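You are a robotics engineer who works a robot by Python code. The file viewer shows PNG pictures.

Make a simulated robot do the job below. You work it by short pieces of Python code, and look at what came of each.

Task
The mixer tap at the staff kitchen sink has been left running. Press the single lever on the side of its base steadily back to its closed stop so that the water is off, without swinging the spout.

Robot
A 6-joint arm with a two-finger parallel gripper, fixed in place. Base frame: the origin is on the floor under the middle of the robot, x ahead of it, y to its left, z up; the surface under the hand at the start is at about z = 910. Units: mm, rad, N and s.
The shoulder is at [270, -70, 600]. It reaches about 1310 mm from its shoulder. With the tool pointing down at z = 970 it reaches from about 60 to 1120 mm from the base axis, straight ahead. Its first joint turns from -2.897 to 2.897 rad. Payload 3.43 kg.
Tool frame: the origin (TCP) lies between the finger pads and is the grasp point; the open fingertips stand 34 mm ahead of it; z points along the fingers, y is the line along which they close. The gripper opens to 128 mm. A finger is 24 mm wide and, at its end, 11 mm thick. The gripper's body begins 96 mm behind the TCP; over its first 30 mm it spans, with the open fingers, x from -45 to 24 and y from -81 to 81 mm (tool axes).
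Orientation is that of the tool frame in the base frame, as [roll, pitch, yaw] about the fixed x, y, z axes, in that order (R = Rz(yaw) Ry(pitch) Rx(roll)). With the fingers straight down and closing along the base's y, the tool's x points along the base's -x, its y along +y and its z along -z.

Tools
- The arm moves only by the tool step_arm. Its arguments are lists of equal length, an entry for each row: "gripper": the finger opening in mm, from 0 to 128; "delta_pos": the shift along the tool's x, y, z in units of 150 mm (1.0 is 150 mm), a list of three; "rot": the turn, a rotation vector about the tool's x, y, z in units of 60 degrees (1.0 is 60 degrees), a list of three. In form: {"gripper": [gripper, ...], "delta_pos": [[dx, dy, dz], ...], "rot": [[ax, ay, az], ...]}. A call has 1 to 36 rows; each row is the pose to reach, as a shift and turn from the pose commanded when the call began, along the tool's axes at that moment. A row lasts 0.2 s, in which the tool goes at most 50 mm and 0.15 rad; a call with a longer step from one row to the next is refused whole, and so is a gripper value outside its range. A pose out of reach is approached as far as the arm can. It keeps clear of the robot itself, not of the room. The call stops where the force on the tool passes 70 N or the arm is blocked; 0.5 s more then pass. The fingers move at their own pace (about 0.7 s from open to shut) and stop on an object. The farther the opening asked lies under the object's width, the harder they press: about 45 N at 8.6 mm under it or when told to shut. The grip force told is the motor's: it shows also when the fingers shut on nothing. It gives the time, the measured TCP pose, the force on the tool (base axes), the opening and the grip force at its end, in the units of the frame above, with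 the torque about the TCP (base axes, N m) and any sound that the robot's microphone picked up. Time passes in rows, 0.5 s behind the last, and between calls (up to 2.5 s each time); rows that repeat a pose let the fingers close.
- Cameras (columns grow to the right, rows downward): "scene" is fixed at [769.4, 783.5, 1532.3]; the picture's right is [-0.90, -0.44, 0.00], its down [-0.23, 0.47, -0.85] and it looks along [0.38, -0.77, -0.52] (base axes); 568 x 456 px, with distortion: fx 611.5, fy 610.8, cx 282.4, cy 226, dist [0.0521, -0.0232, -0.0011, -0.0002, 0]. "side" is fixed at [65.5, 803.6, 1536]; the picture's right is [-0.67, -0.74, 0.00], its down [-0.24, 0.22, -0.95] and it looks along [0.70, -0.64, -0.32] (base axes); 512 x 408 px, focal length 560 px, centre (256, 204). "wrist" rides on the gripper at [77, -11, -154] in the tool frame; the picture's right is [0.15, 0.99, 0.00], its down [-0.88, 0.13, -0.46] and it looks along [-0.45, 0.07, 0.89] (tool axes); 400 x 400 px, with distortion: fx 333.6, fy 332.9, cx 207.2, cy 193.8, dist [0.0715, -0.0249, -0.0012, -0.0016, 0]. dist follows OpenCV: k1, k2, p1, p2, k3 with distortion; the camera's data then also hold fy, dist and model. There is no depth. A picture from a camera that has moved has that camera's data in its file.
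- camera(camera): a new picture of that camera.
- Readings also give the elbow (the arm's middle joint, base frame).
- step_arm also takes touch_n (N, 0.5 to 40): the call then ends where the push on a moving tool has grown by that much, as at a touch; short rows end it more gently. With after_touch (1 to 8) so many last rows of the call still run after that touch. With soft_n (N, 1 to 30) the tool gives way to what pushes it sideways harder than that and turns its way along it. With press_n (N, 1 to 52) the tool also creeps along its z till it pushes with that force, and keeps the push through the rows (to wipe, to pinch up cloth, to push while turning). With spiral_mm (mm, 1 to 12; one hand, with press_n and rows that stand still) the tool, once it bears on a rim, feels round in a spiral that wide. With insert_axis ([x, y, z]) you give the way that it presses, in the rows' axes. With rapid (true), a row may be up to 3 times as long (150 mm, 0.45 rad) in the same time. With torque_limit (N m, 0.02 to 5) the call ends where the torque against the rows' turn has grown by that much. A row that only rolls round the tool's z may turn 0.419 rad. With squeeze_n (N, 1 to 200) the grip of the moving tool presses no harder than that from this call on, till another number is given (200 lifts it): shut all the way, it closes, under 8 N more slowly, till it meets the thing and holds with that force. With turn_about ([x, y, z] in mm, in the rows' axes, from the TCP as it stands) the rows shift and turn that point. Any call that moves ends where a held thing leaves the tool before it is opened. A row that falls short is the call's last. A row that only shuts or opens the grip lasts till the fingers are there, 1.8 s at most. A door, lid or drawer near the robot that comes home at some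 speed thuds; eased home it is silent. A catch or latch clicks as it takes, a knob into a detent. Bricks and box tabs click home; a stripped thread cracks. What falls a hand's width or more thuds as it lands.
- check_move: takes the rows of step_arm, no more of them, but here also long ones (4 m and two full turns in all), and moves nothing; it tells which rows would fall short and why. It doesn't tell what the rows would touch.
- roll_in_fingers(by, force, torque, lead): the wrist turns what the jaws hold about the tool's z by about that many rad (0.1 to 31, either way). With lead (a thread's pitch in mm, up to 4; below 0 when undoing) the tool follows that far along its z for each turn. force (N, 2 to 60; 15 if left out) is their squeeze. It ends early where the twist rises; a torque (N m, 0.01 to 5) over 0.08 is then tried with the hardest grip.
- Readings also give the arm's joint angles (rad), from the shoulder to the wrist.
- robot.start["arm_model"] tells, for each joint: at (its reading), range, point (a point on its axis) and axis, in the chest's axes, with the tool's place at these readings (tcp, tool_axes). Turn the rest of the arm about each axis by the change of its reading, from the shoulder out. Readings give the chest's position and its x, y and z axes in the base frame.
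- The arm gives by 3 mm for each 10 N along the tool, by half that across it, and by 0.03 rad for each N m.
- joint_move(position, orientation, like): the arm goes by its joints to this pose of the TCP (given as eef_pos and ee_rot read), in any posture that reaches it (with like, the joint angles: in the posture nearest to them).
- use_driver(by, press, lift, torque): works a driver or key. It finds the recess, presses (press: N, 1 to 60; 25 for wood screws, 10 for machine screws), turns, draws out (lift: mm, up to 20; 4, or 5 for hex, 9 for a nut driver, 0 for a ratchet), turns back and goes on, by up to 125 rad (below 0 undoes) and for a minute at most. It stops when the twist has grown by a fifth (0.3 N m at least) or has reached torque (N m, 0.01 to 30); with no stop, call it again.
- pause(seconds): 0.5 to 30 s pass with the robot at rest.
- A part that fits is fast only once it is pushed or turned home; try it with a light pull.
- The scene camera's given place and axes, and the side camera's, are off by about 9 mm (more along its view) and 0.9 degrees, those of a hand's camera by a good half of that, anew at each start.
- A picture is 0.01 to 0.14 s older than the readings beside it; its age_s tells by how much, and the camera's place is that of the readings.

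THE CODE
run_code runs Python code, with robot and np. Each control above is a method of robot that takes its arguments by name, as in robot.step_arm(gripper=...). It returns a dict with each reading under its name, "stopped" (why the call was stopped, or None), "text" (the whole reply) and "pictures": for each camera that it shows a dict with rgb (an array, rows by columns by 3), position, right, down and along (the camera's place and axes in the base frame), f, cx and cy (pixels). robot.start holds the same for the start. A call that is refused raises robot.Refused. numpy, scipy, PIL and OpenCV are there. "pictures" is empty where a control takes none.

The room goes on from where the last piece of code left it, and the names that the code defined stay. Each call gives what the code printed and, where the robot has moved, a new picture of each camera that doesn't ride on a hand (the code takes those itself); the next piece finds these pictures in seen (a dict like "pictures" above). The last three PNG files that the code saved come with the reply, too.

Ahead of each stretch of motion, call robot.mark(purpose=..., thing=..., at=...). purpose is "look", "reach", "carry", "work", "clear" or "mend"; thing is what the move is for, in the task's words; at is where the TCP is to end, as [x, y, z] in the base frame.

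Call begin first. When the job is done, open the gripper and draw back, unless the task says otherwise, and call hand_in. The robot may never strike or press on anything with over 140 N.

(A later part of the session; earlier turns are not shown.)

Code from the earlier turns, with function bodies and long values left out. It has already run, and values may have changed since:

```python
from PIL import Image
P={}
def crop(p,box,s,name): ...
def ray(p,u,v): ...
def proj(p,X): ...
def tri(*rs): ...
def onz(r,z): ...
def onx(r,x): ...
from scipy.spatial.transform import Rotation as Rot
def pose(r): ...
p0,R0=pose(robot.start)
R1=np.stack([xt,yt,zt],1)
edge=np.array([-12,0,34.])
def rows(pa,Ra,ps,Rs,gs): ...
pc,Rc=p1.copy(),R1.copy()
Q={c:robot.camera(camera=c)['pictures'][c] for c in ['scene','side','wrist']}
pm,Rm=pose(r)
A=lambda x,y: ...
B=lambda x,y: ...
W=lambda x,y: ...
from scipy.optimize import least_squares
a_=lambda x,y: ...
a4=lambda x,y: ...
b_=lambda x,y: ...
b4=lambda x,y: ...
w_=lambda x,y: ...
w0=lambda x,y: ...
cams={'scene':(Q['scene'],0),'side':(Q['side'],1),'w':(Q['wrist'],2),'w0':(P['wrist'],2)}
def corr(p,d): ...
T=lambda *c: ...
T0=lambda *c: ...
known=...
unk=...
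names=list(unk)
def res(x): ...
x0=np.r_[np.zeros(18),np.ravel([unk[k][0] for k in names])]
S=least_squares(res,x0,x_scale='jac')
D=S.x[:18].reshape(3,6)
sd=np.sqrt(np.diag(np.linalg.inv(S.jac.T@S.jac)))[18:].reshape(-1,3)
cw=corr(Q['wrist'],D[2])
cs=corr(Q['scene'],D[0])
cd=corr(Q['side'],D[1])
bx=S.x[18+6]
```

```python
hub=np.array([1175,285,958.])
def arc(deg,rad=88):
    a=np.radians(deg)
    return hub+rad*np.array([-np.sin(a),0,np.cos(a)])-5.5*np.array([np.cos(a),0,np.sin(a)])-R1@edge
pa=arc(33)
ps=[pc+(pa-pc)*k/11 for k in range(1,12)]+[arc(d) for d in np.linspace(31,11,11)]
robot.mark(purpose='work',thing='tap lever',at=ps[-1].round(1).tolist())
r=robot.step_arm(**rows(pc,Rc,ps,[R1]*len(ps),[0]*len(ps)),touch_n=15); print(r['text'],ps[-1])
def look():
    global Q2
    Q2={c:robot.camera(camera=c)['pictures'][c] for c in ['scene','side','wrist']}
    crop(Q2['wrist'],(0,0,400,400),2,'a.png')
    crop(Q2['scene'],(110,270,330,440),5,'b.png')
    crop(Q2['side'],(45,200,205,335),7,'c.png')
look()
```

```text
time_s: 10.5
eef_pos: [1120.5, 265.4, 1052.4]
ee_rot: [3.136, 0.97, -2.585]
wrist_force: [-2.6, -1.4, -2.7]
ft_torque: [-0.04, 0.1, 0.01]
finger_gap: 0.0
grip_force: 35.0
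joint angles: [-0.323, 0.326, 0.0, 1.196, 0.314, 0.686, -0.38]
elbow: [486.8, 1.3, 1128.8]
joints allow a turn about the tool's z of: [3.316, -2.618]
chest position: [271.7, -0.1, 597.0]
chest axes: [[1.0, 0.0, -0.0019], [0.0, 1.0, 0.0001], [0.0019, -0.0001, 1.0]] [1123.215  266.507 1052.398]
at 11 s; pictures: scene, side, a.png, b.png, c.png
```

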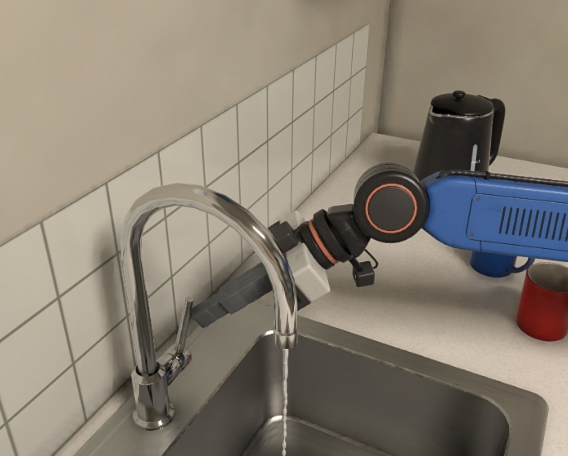

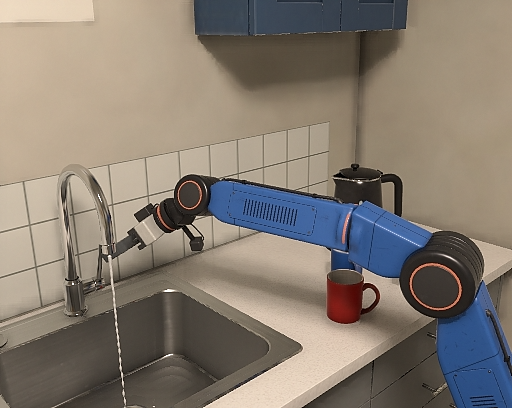

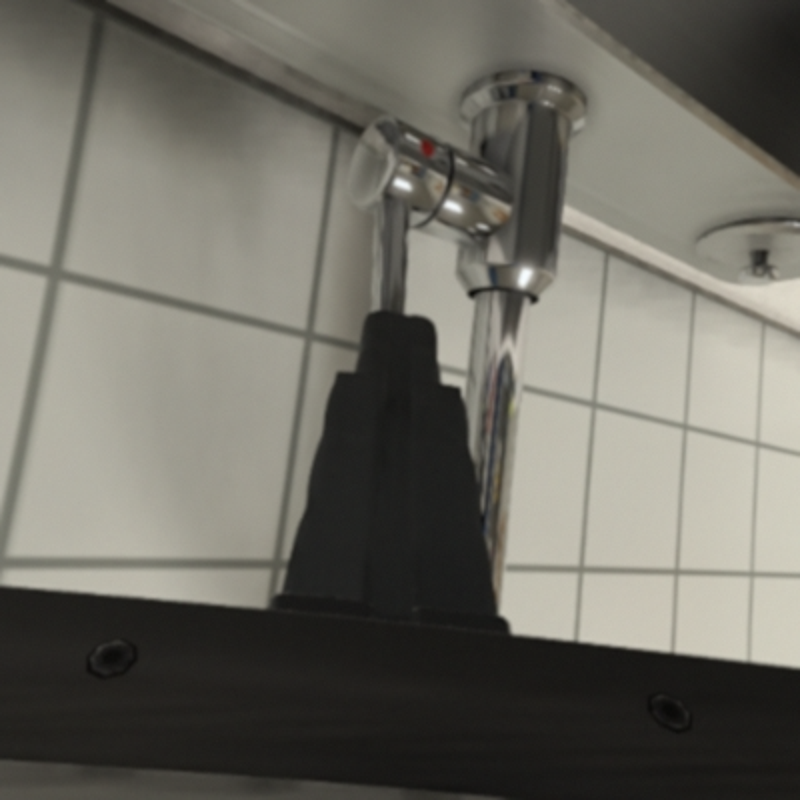

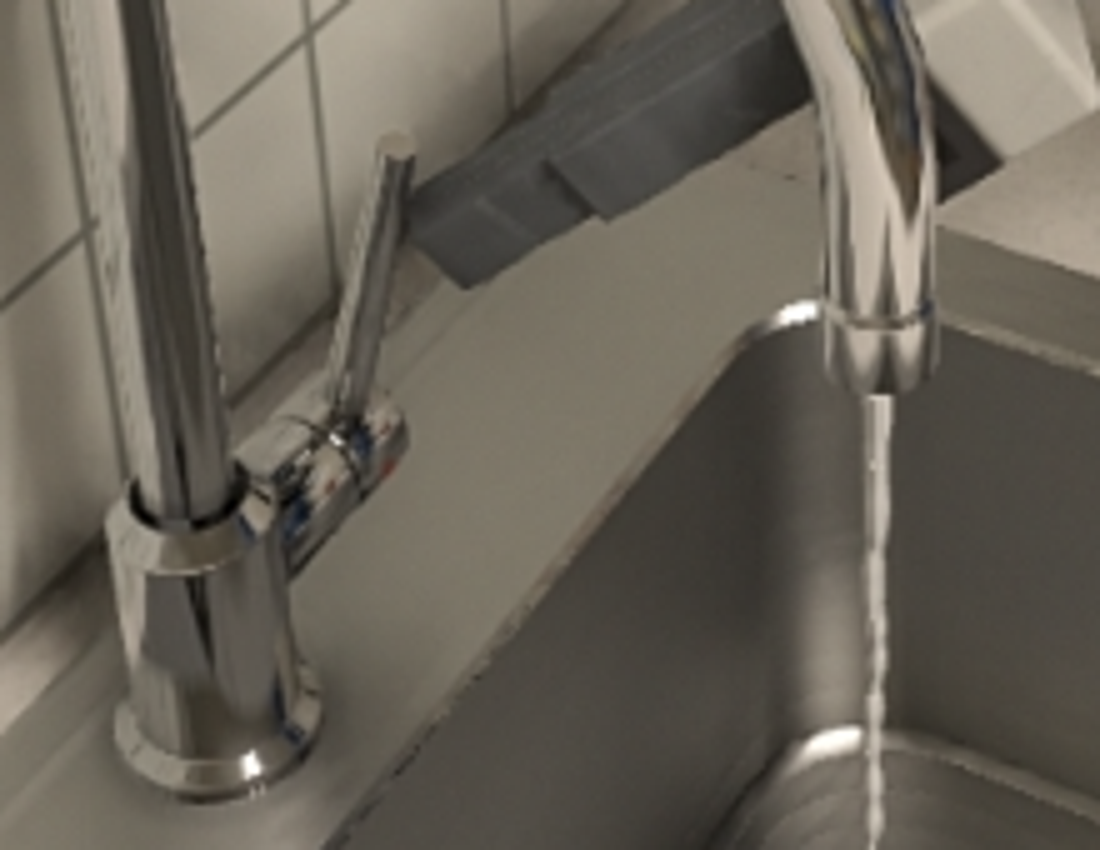

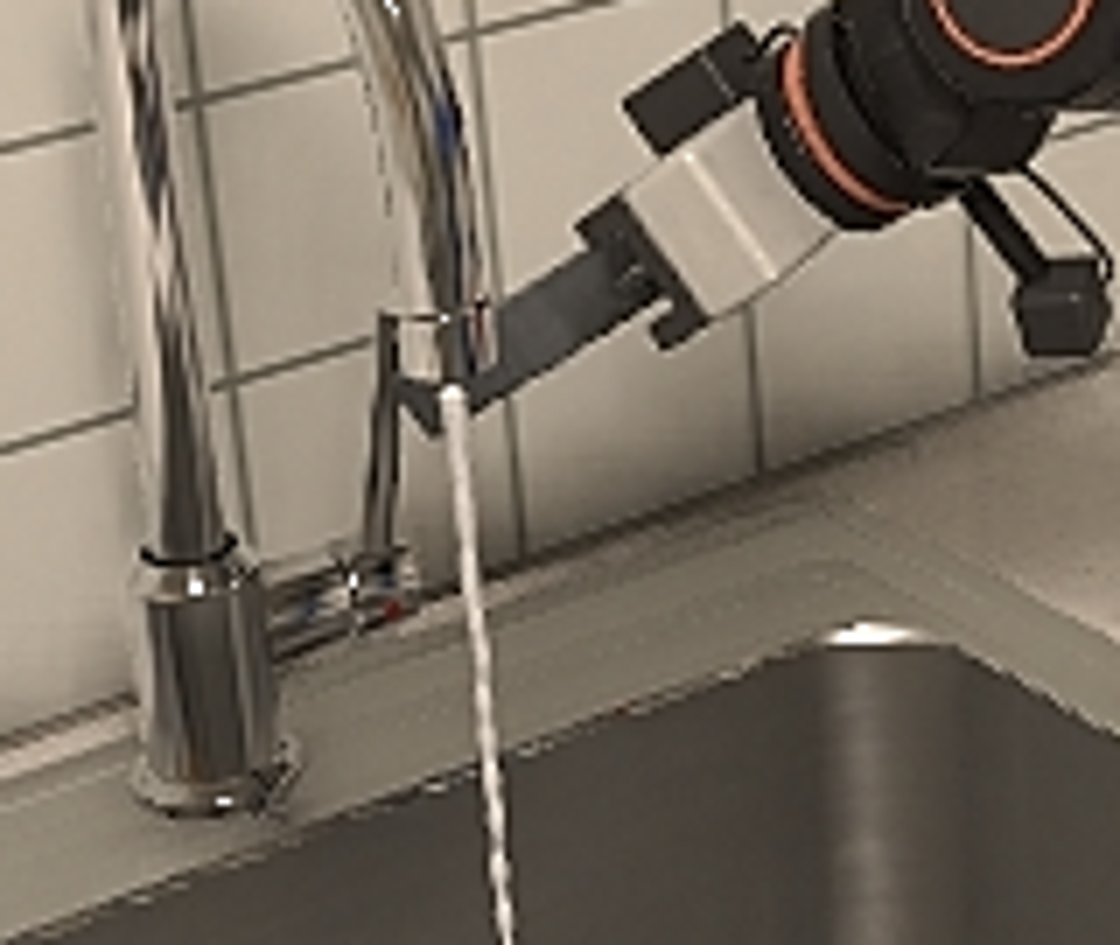

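```python
pc=ps[-1].copy()
ps=[arc(d) for d in np.linspace(10.1,-7,20)]
robot.mark(purpose='work',thing='tap lever',at=arc(-1).round(1).tolist())
r=robot.step_arm(**rows(pc,Rc,ps,[R1]*len(ps),[0]*len(ps)),touch_n=9); print(r['text'],r['stopped'],arc(0))
look()
```

```text
time_s: 14.4
eef_pos: [1139.8, 265.4, 1054.5]
ee_rot: [3.138, 0.976, -2.585]
wrist_force: [-0.1, -0.4, 0.5]
ft_torque: [-0.05, -0.01, 0.03]
finger_gap: 0.0
grip_force: 34.2
joint angles: [-0.316, 0.361, 0.0, 1.138, 0.314, 0.707, -0.38]
elbow: [500.0, 8.0, 1120.0]
joints allow a turn about the tool's z of: [3.316, -2.618]
chest position: [271.8, -0.1, 597.0]
chest axes: [[1.0, 0.0, -0.0019], [0.0, 1.0, 0.0], [0.0019, 0.0, 1.0]]
stopped in row 17: the force on the tool changed by as much as was asked; the commanded pose now lies on the row's line, as far along as the tool got stopped in row 17: the force on the tool changed by as much as was asked; the commanded pose now lies on the row's line, as far along as the tool got [1139.905  266.507 1055.064]
at 14 s; pictures: scene, side, a.png, b.png, c.png
```

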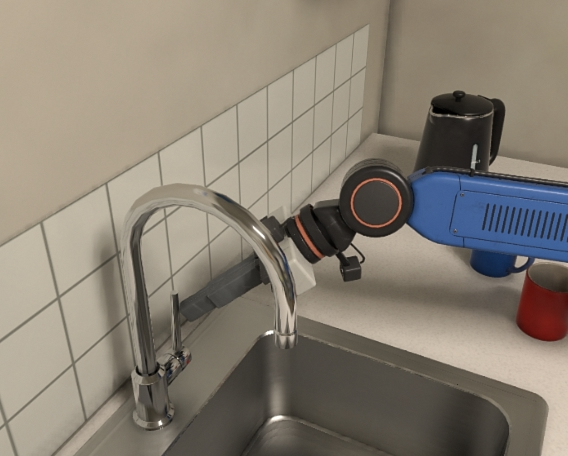

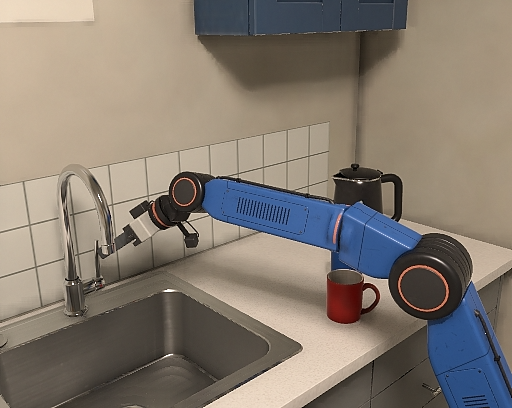

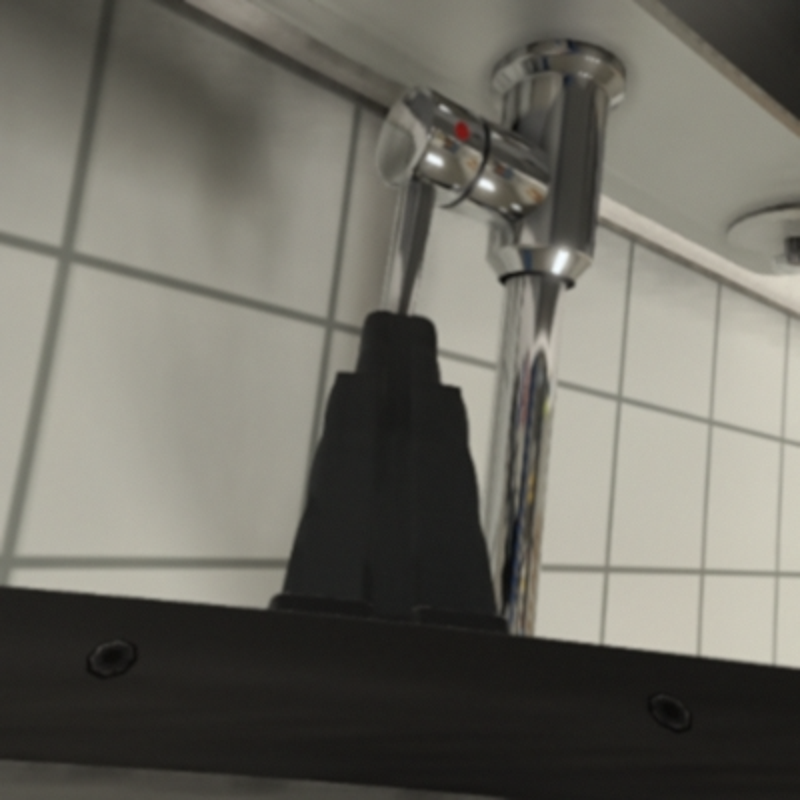

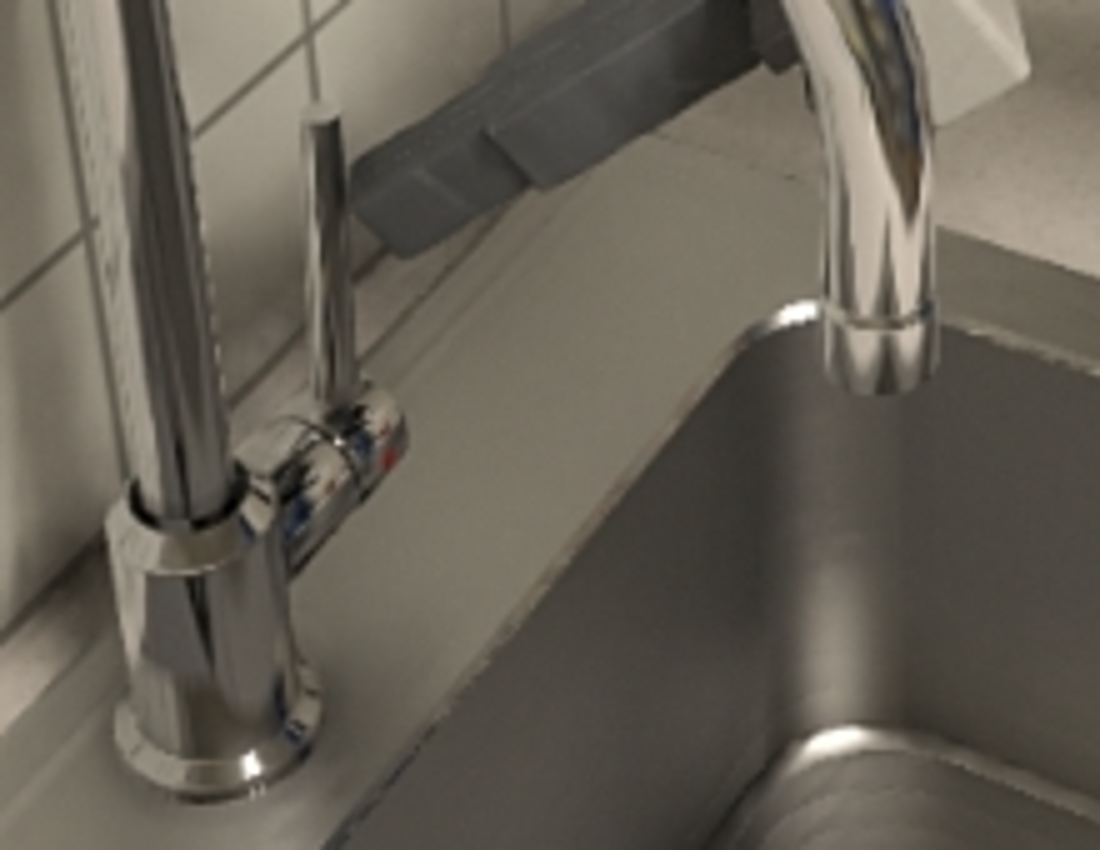

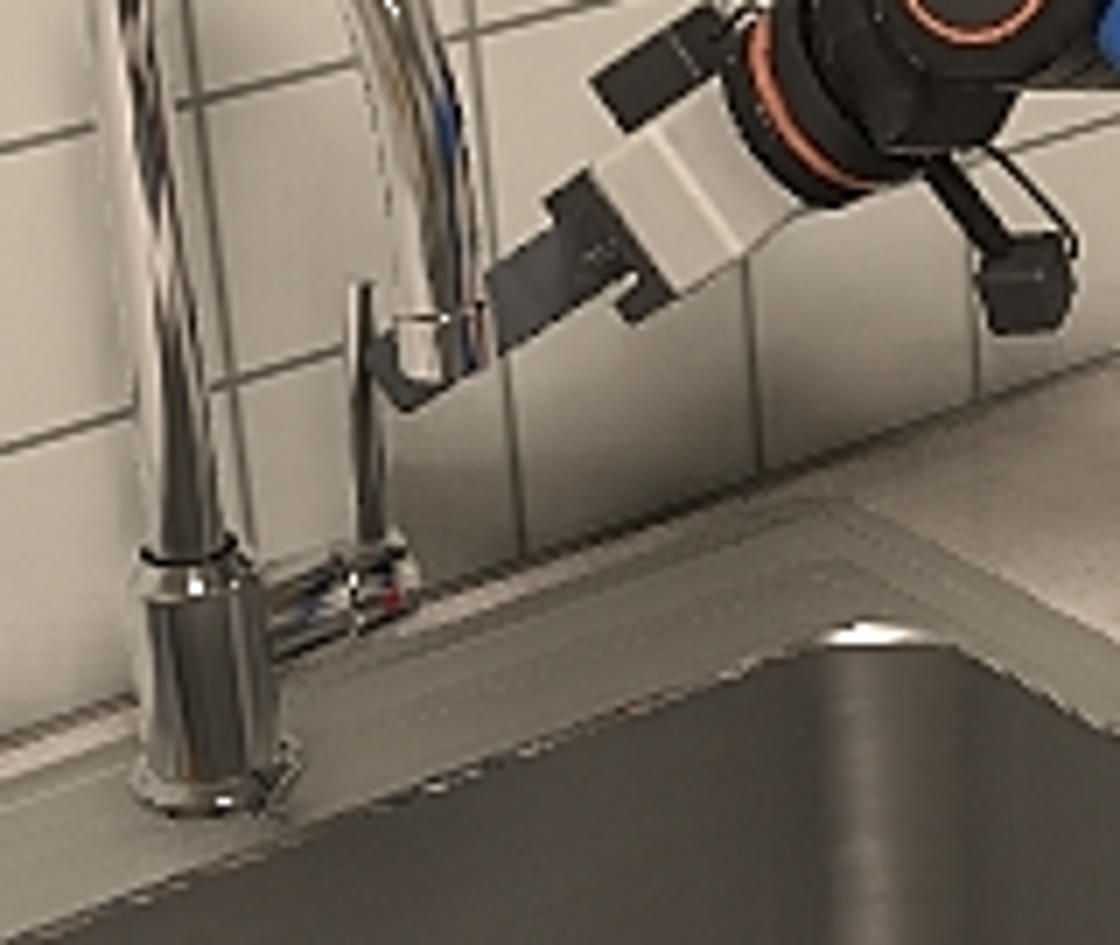

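```python
cw2=corr(Q2['wrist'],D[2])
print('tip',tri(ray(cs,*a_(321,111)),ray(cd,*b_(360,281))))
print('root',tri(ray(cs,*a_(336,398)),ray(cd,*b_(368,543)),ray(cw2,*w0(416,185))))
print('collar',tri(ray(cs,*a_(187,490)),ray(cd,*b_(188,545)),ray(cw2,*w0(538,281))))
ims=[]
for i in range(6):
    q=robot.camera(camera='scene'); print(q.get('time_s'),q['text'][:60])
    ims.append(q['pictures']['scene']['rgb'][325:456,265:310])
Image.fromarray(np.hstack(ims)).resize((270*4,131*4),Image.BICUBIC).save('a.png')
```

```text
tip (array([1175.316,  284.992, 1065.979]), [0.4, 0.4])
root (array([1176.337,  291.34 ,  975.195]), [1.1, 0.0, 1.1])
collar (array([1175.319,  352.139,  994.096]), [0.4, 1.1, 0.9])
None taken
None taken
None taken
None taken
None taken
None taken
at 14 s; pictures: a.png
```

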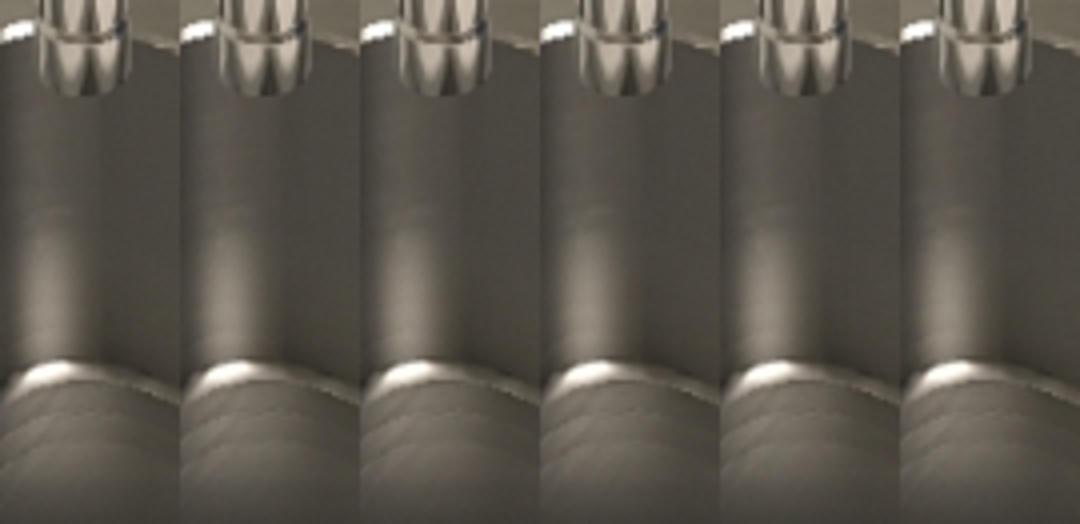

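```python
pc=pose(r)[0]
pe=pc+np.array([-160,-120,55.])
n=10;t=np.arange(1,n+1)/n;s=3*t**2-2*t**3
ps=[pc+(pe-pc)*a for a in s]
gs=np.clip((t-.3)/.5,0,1)*128
robot.mark(purpose='clear',thing='tap lever',at=pe.round(1).tolist())
r=robot.step_arm(**rows(pc,Rc,ps,[R1]*n,gs)); print(r['text'])
look()
Image.fromarray(np.hstack([P['scene']['rgb'][170:456,100:320],Q2['scene']['rgb'][170:456,100:320]])).resize((1320,858),Image.BICUBIC).save('a.png')
```

```text
time_s: 16.9
eef_pos: [980.1, 146.3, 1109.0]
ee_rot: [3.131, 0.974, -2.589]
wrist_force: [-0.6, -0.1, -0.2]
ft_torque: [0.0, 0.03, 0.01]
finger_gap: 127.4
grip_force: 0.1
joint angles: [-0.195, 0.026, 0.0, 1.47, 0.447, 0.754, -0.545]
elbow: [325.6, -59.7, 1170.9]
joints allow a turn about the tool's z of: [3.491, -2.443]
chest position: [271.6, -0.3, 597.1]
chest axes: [[1.0, -0.0001, -0.0016], [0.0001, 1.0, 0.0004], [0.0016, -0.0004, 1.0]]
at 17 s; pictures: scene, side, b.png, c.png, a.png
```

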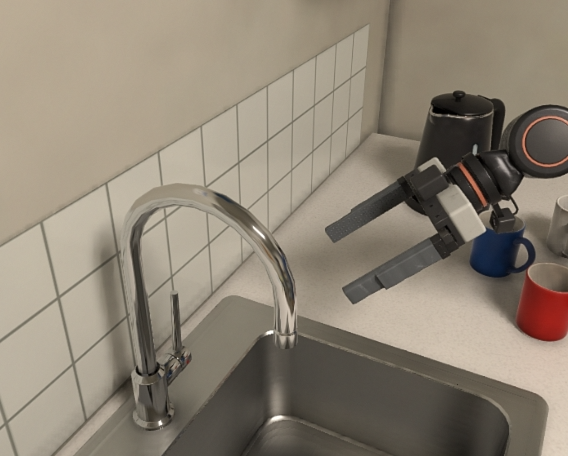

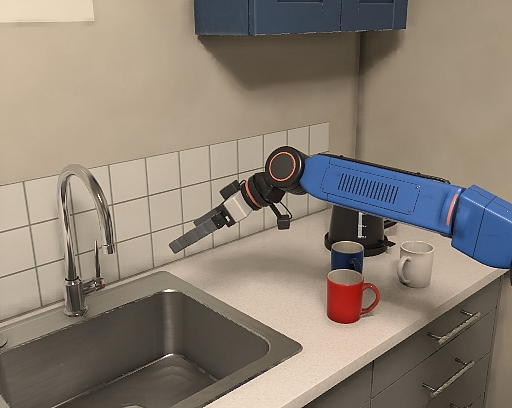

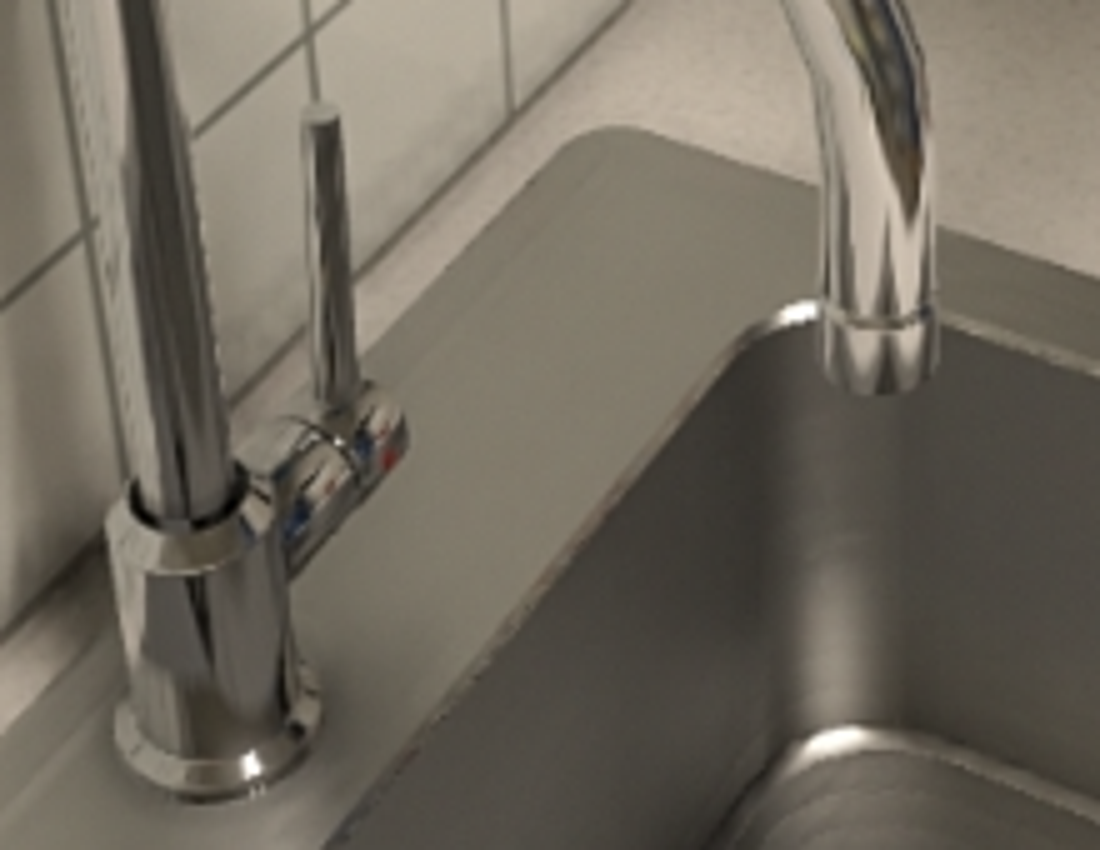

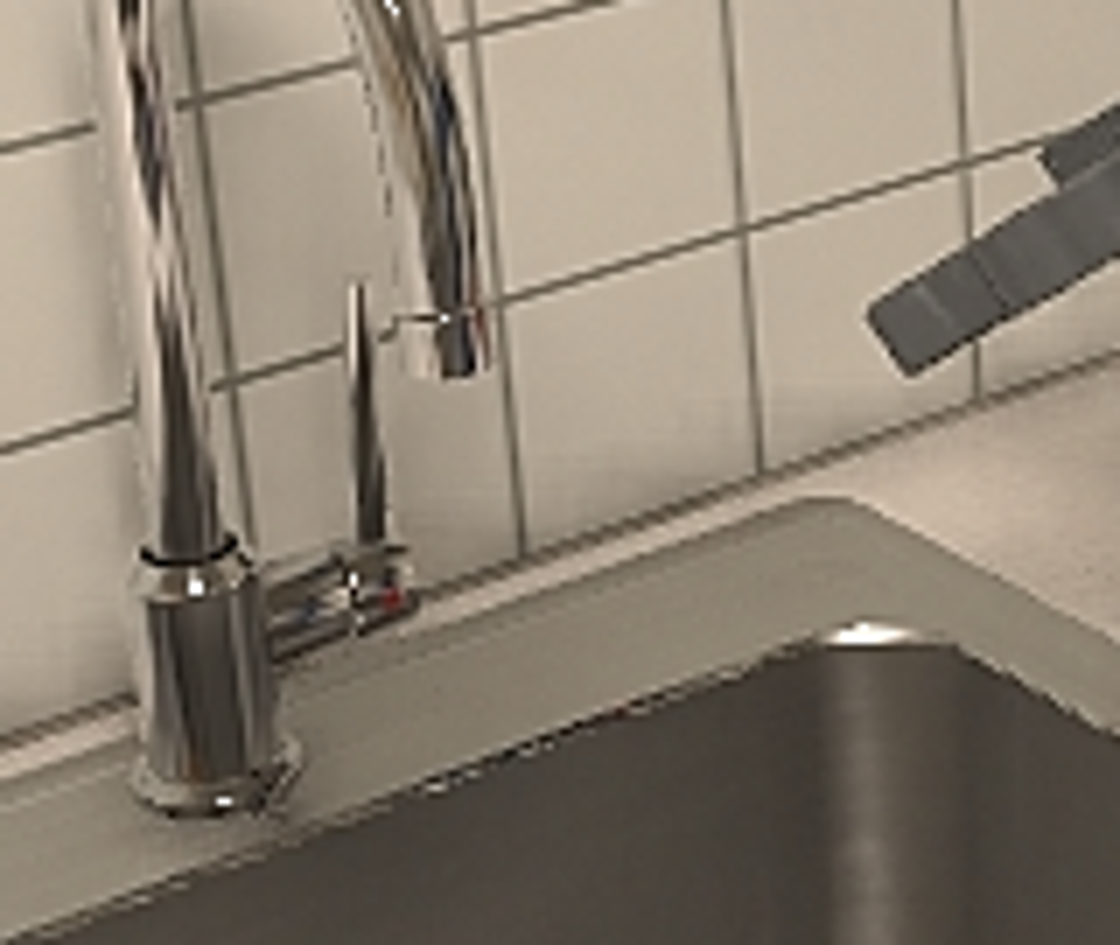

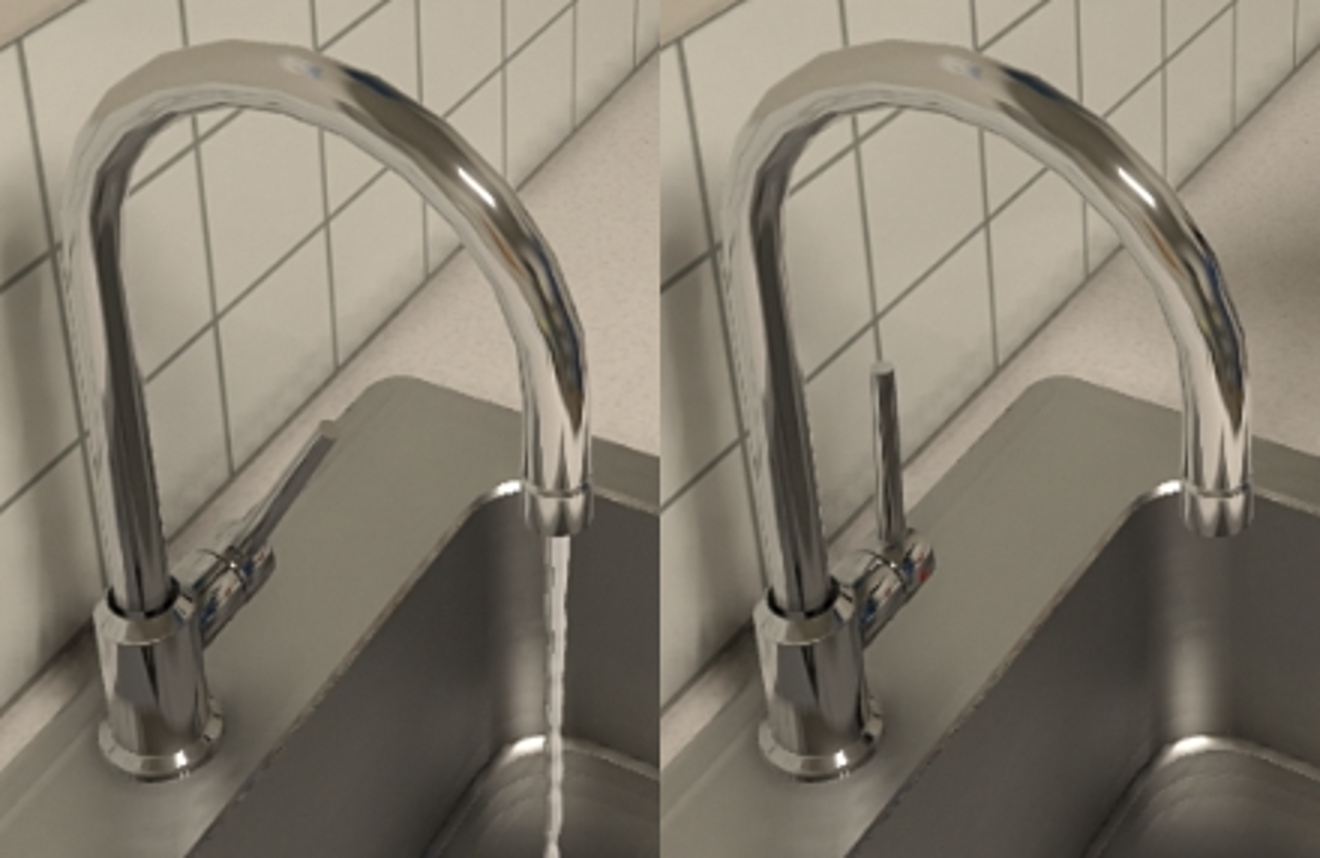

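Request:
hand_in()

```text
Handed in.
```

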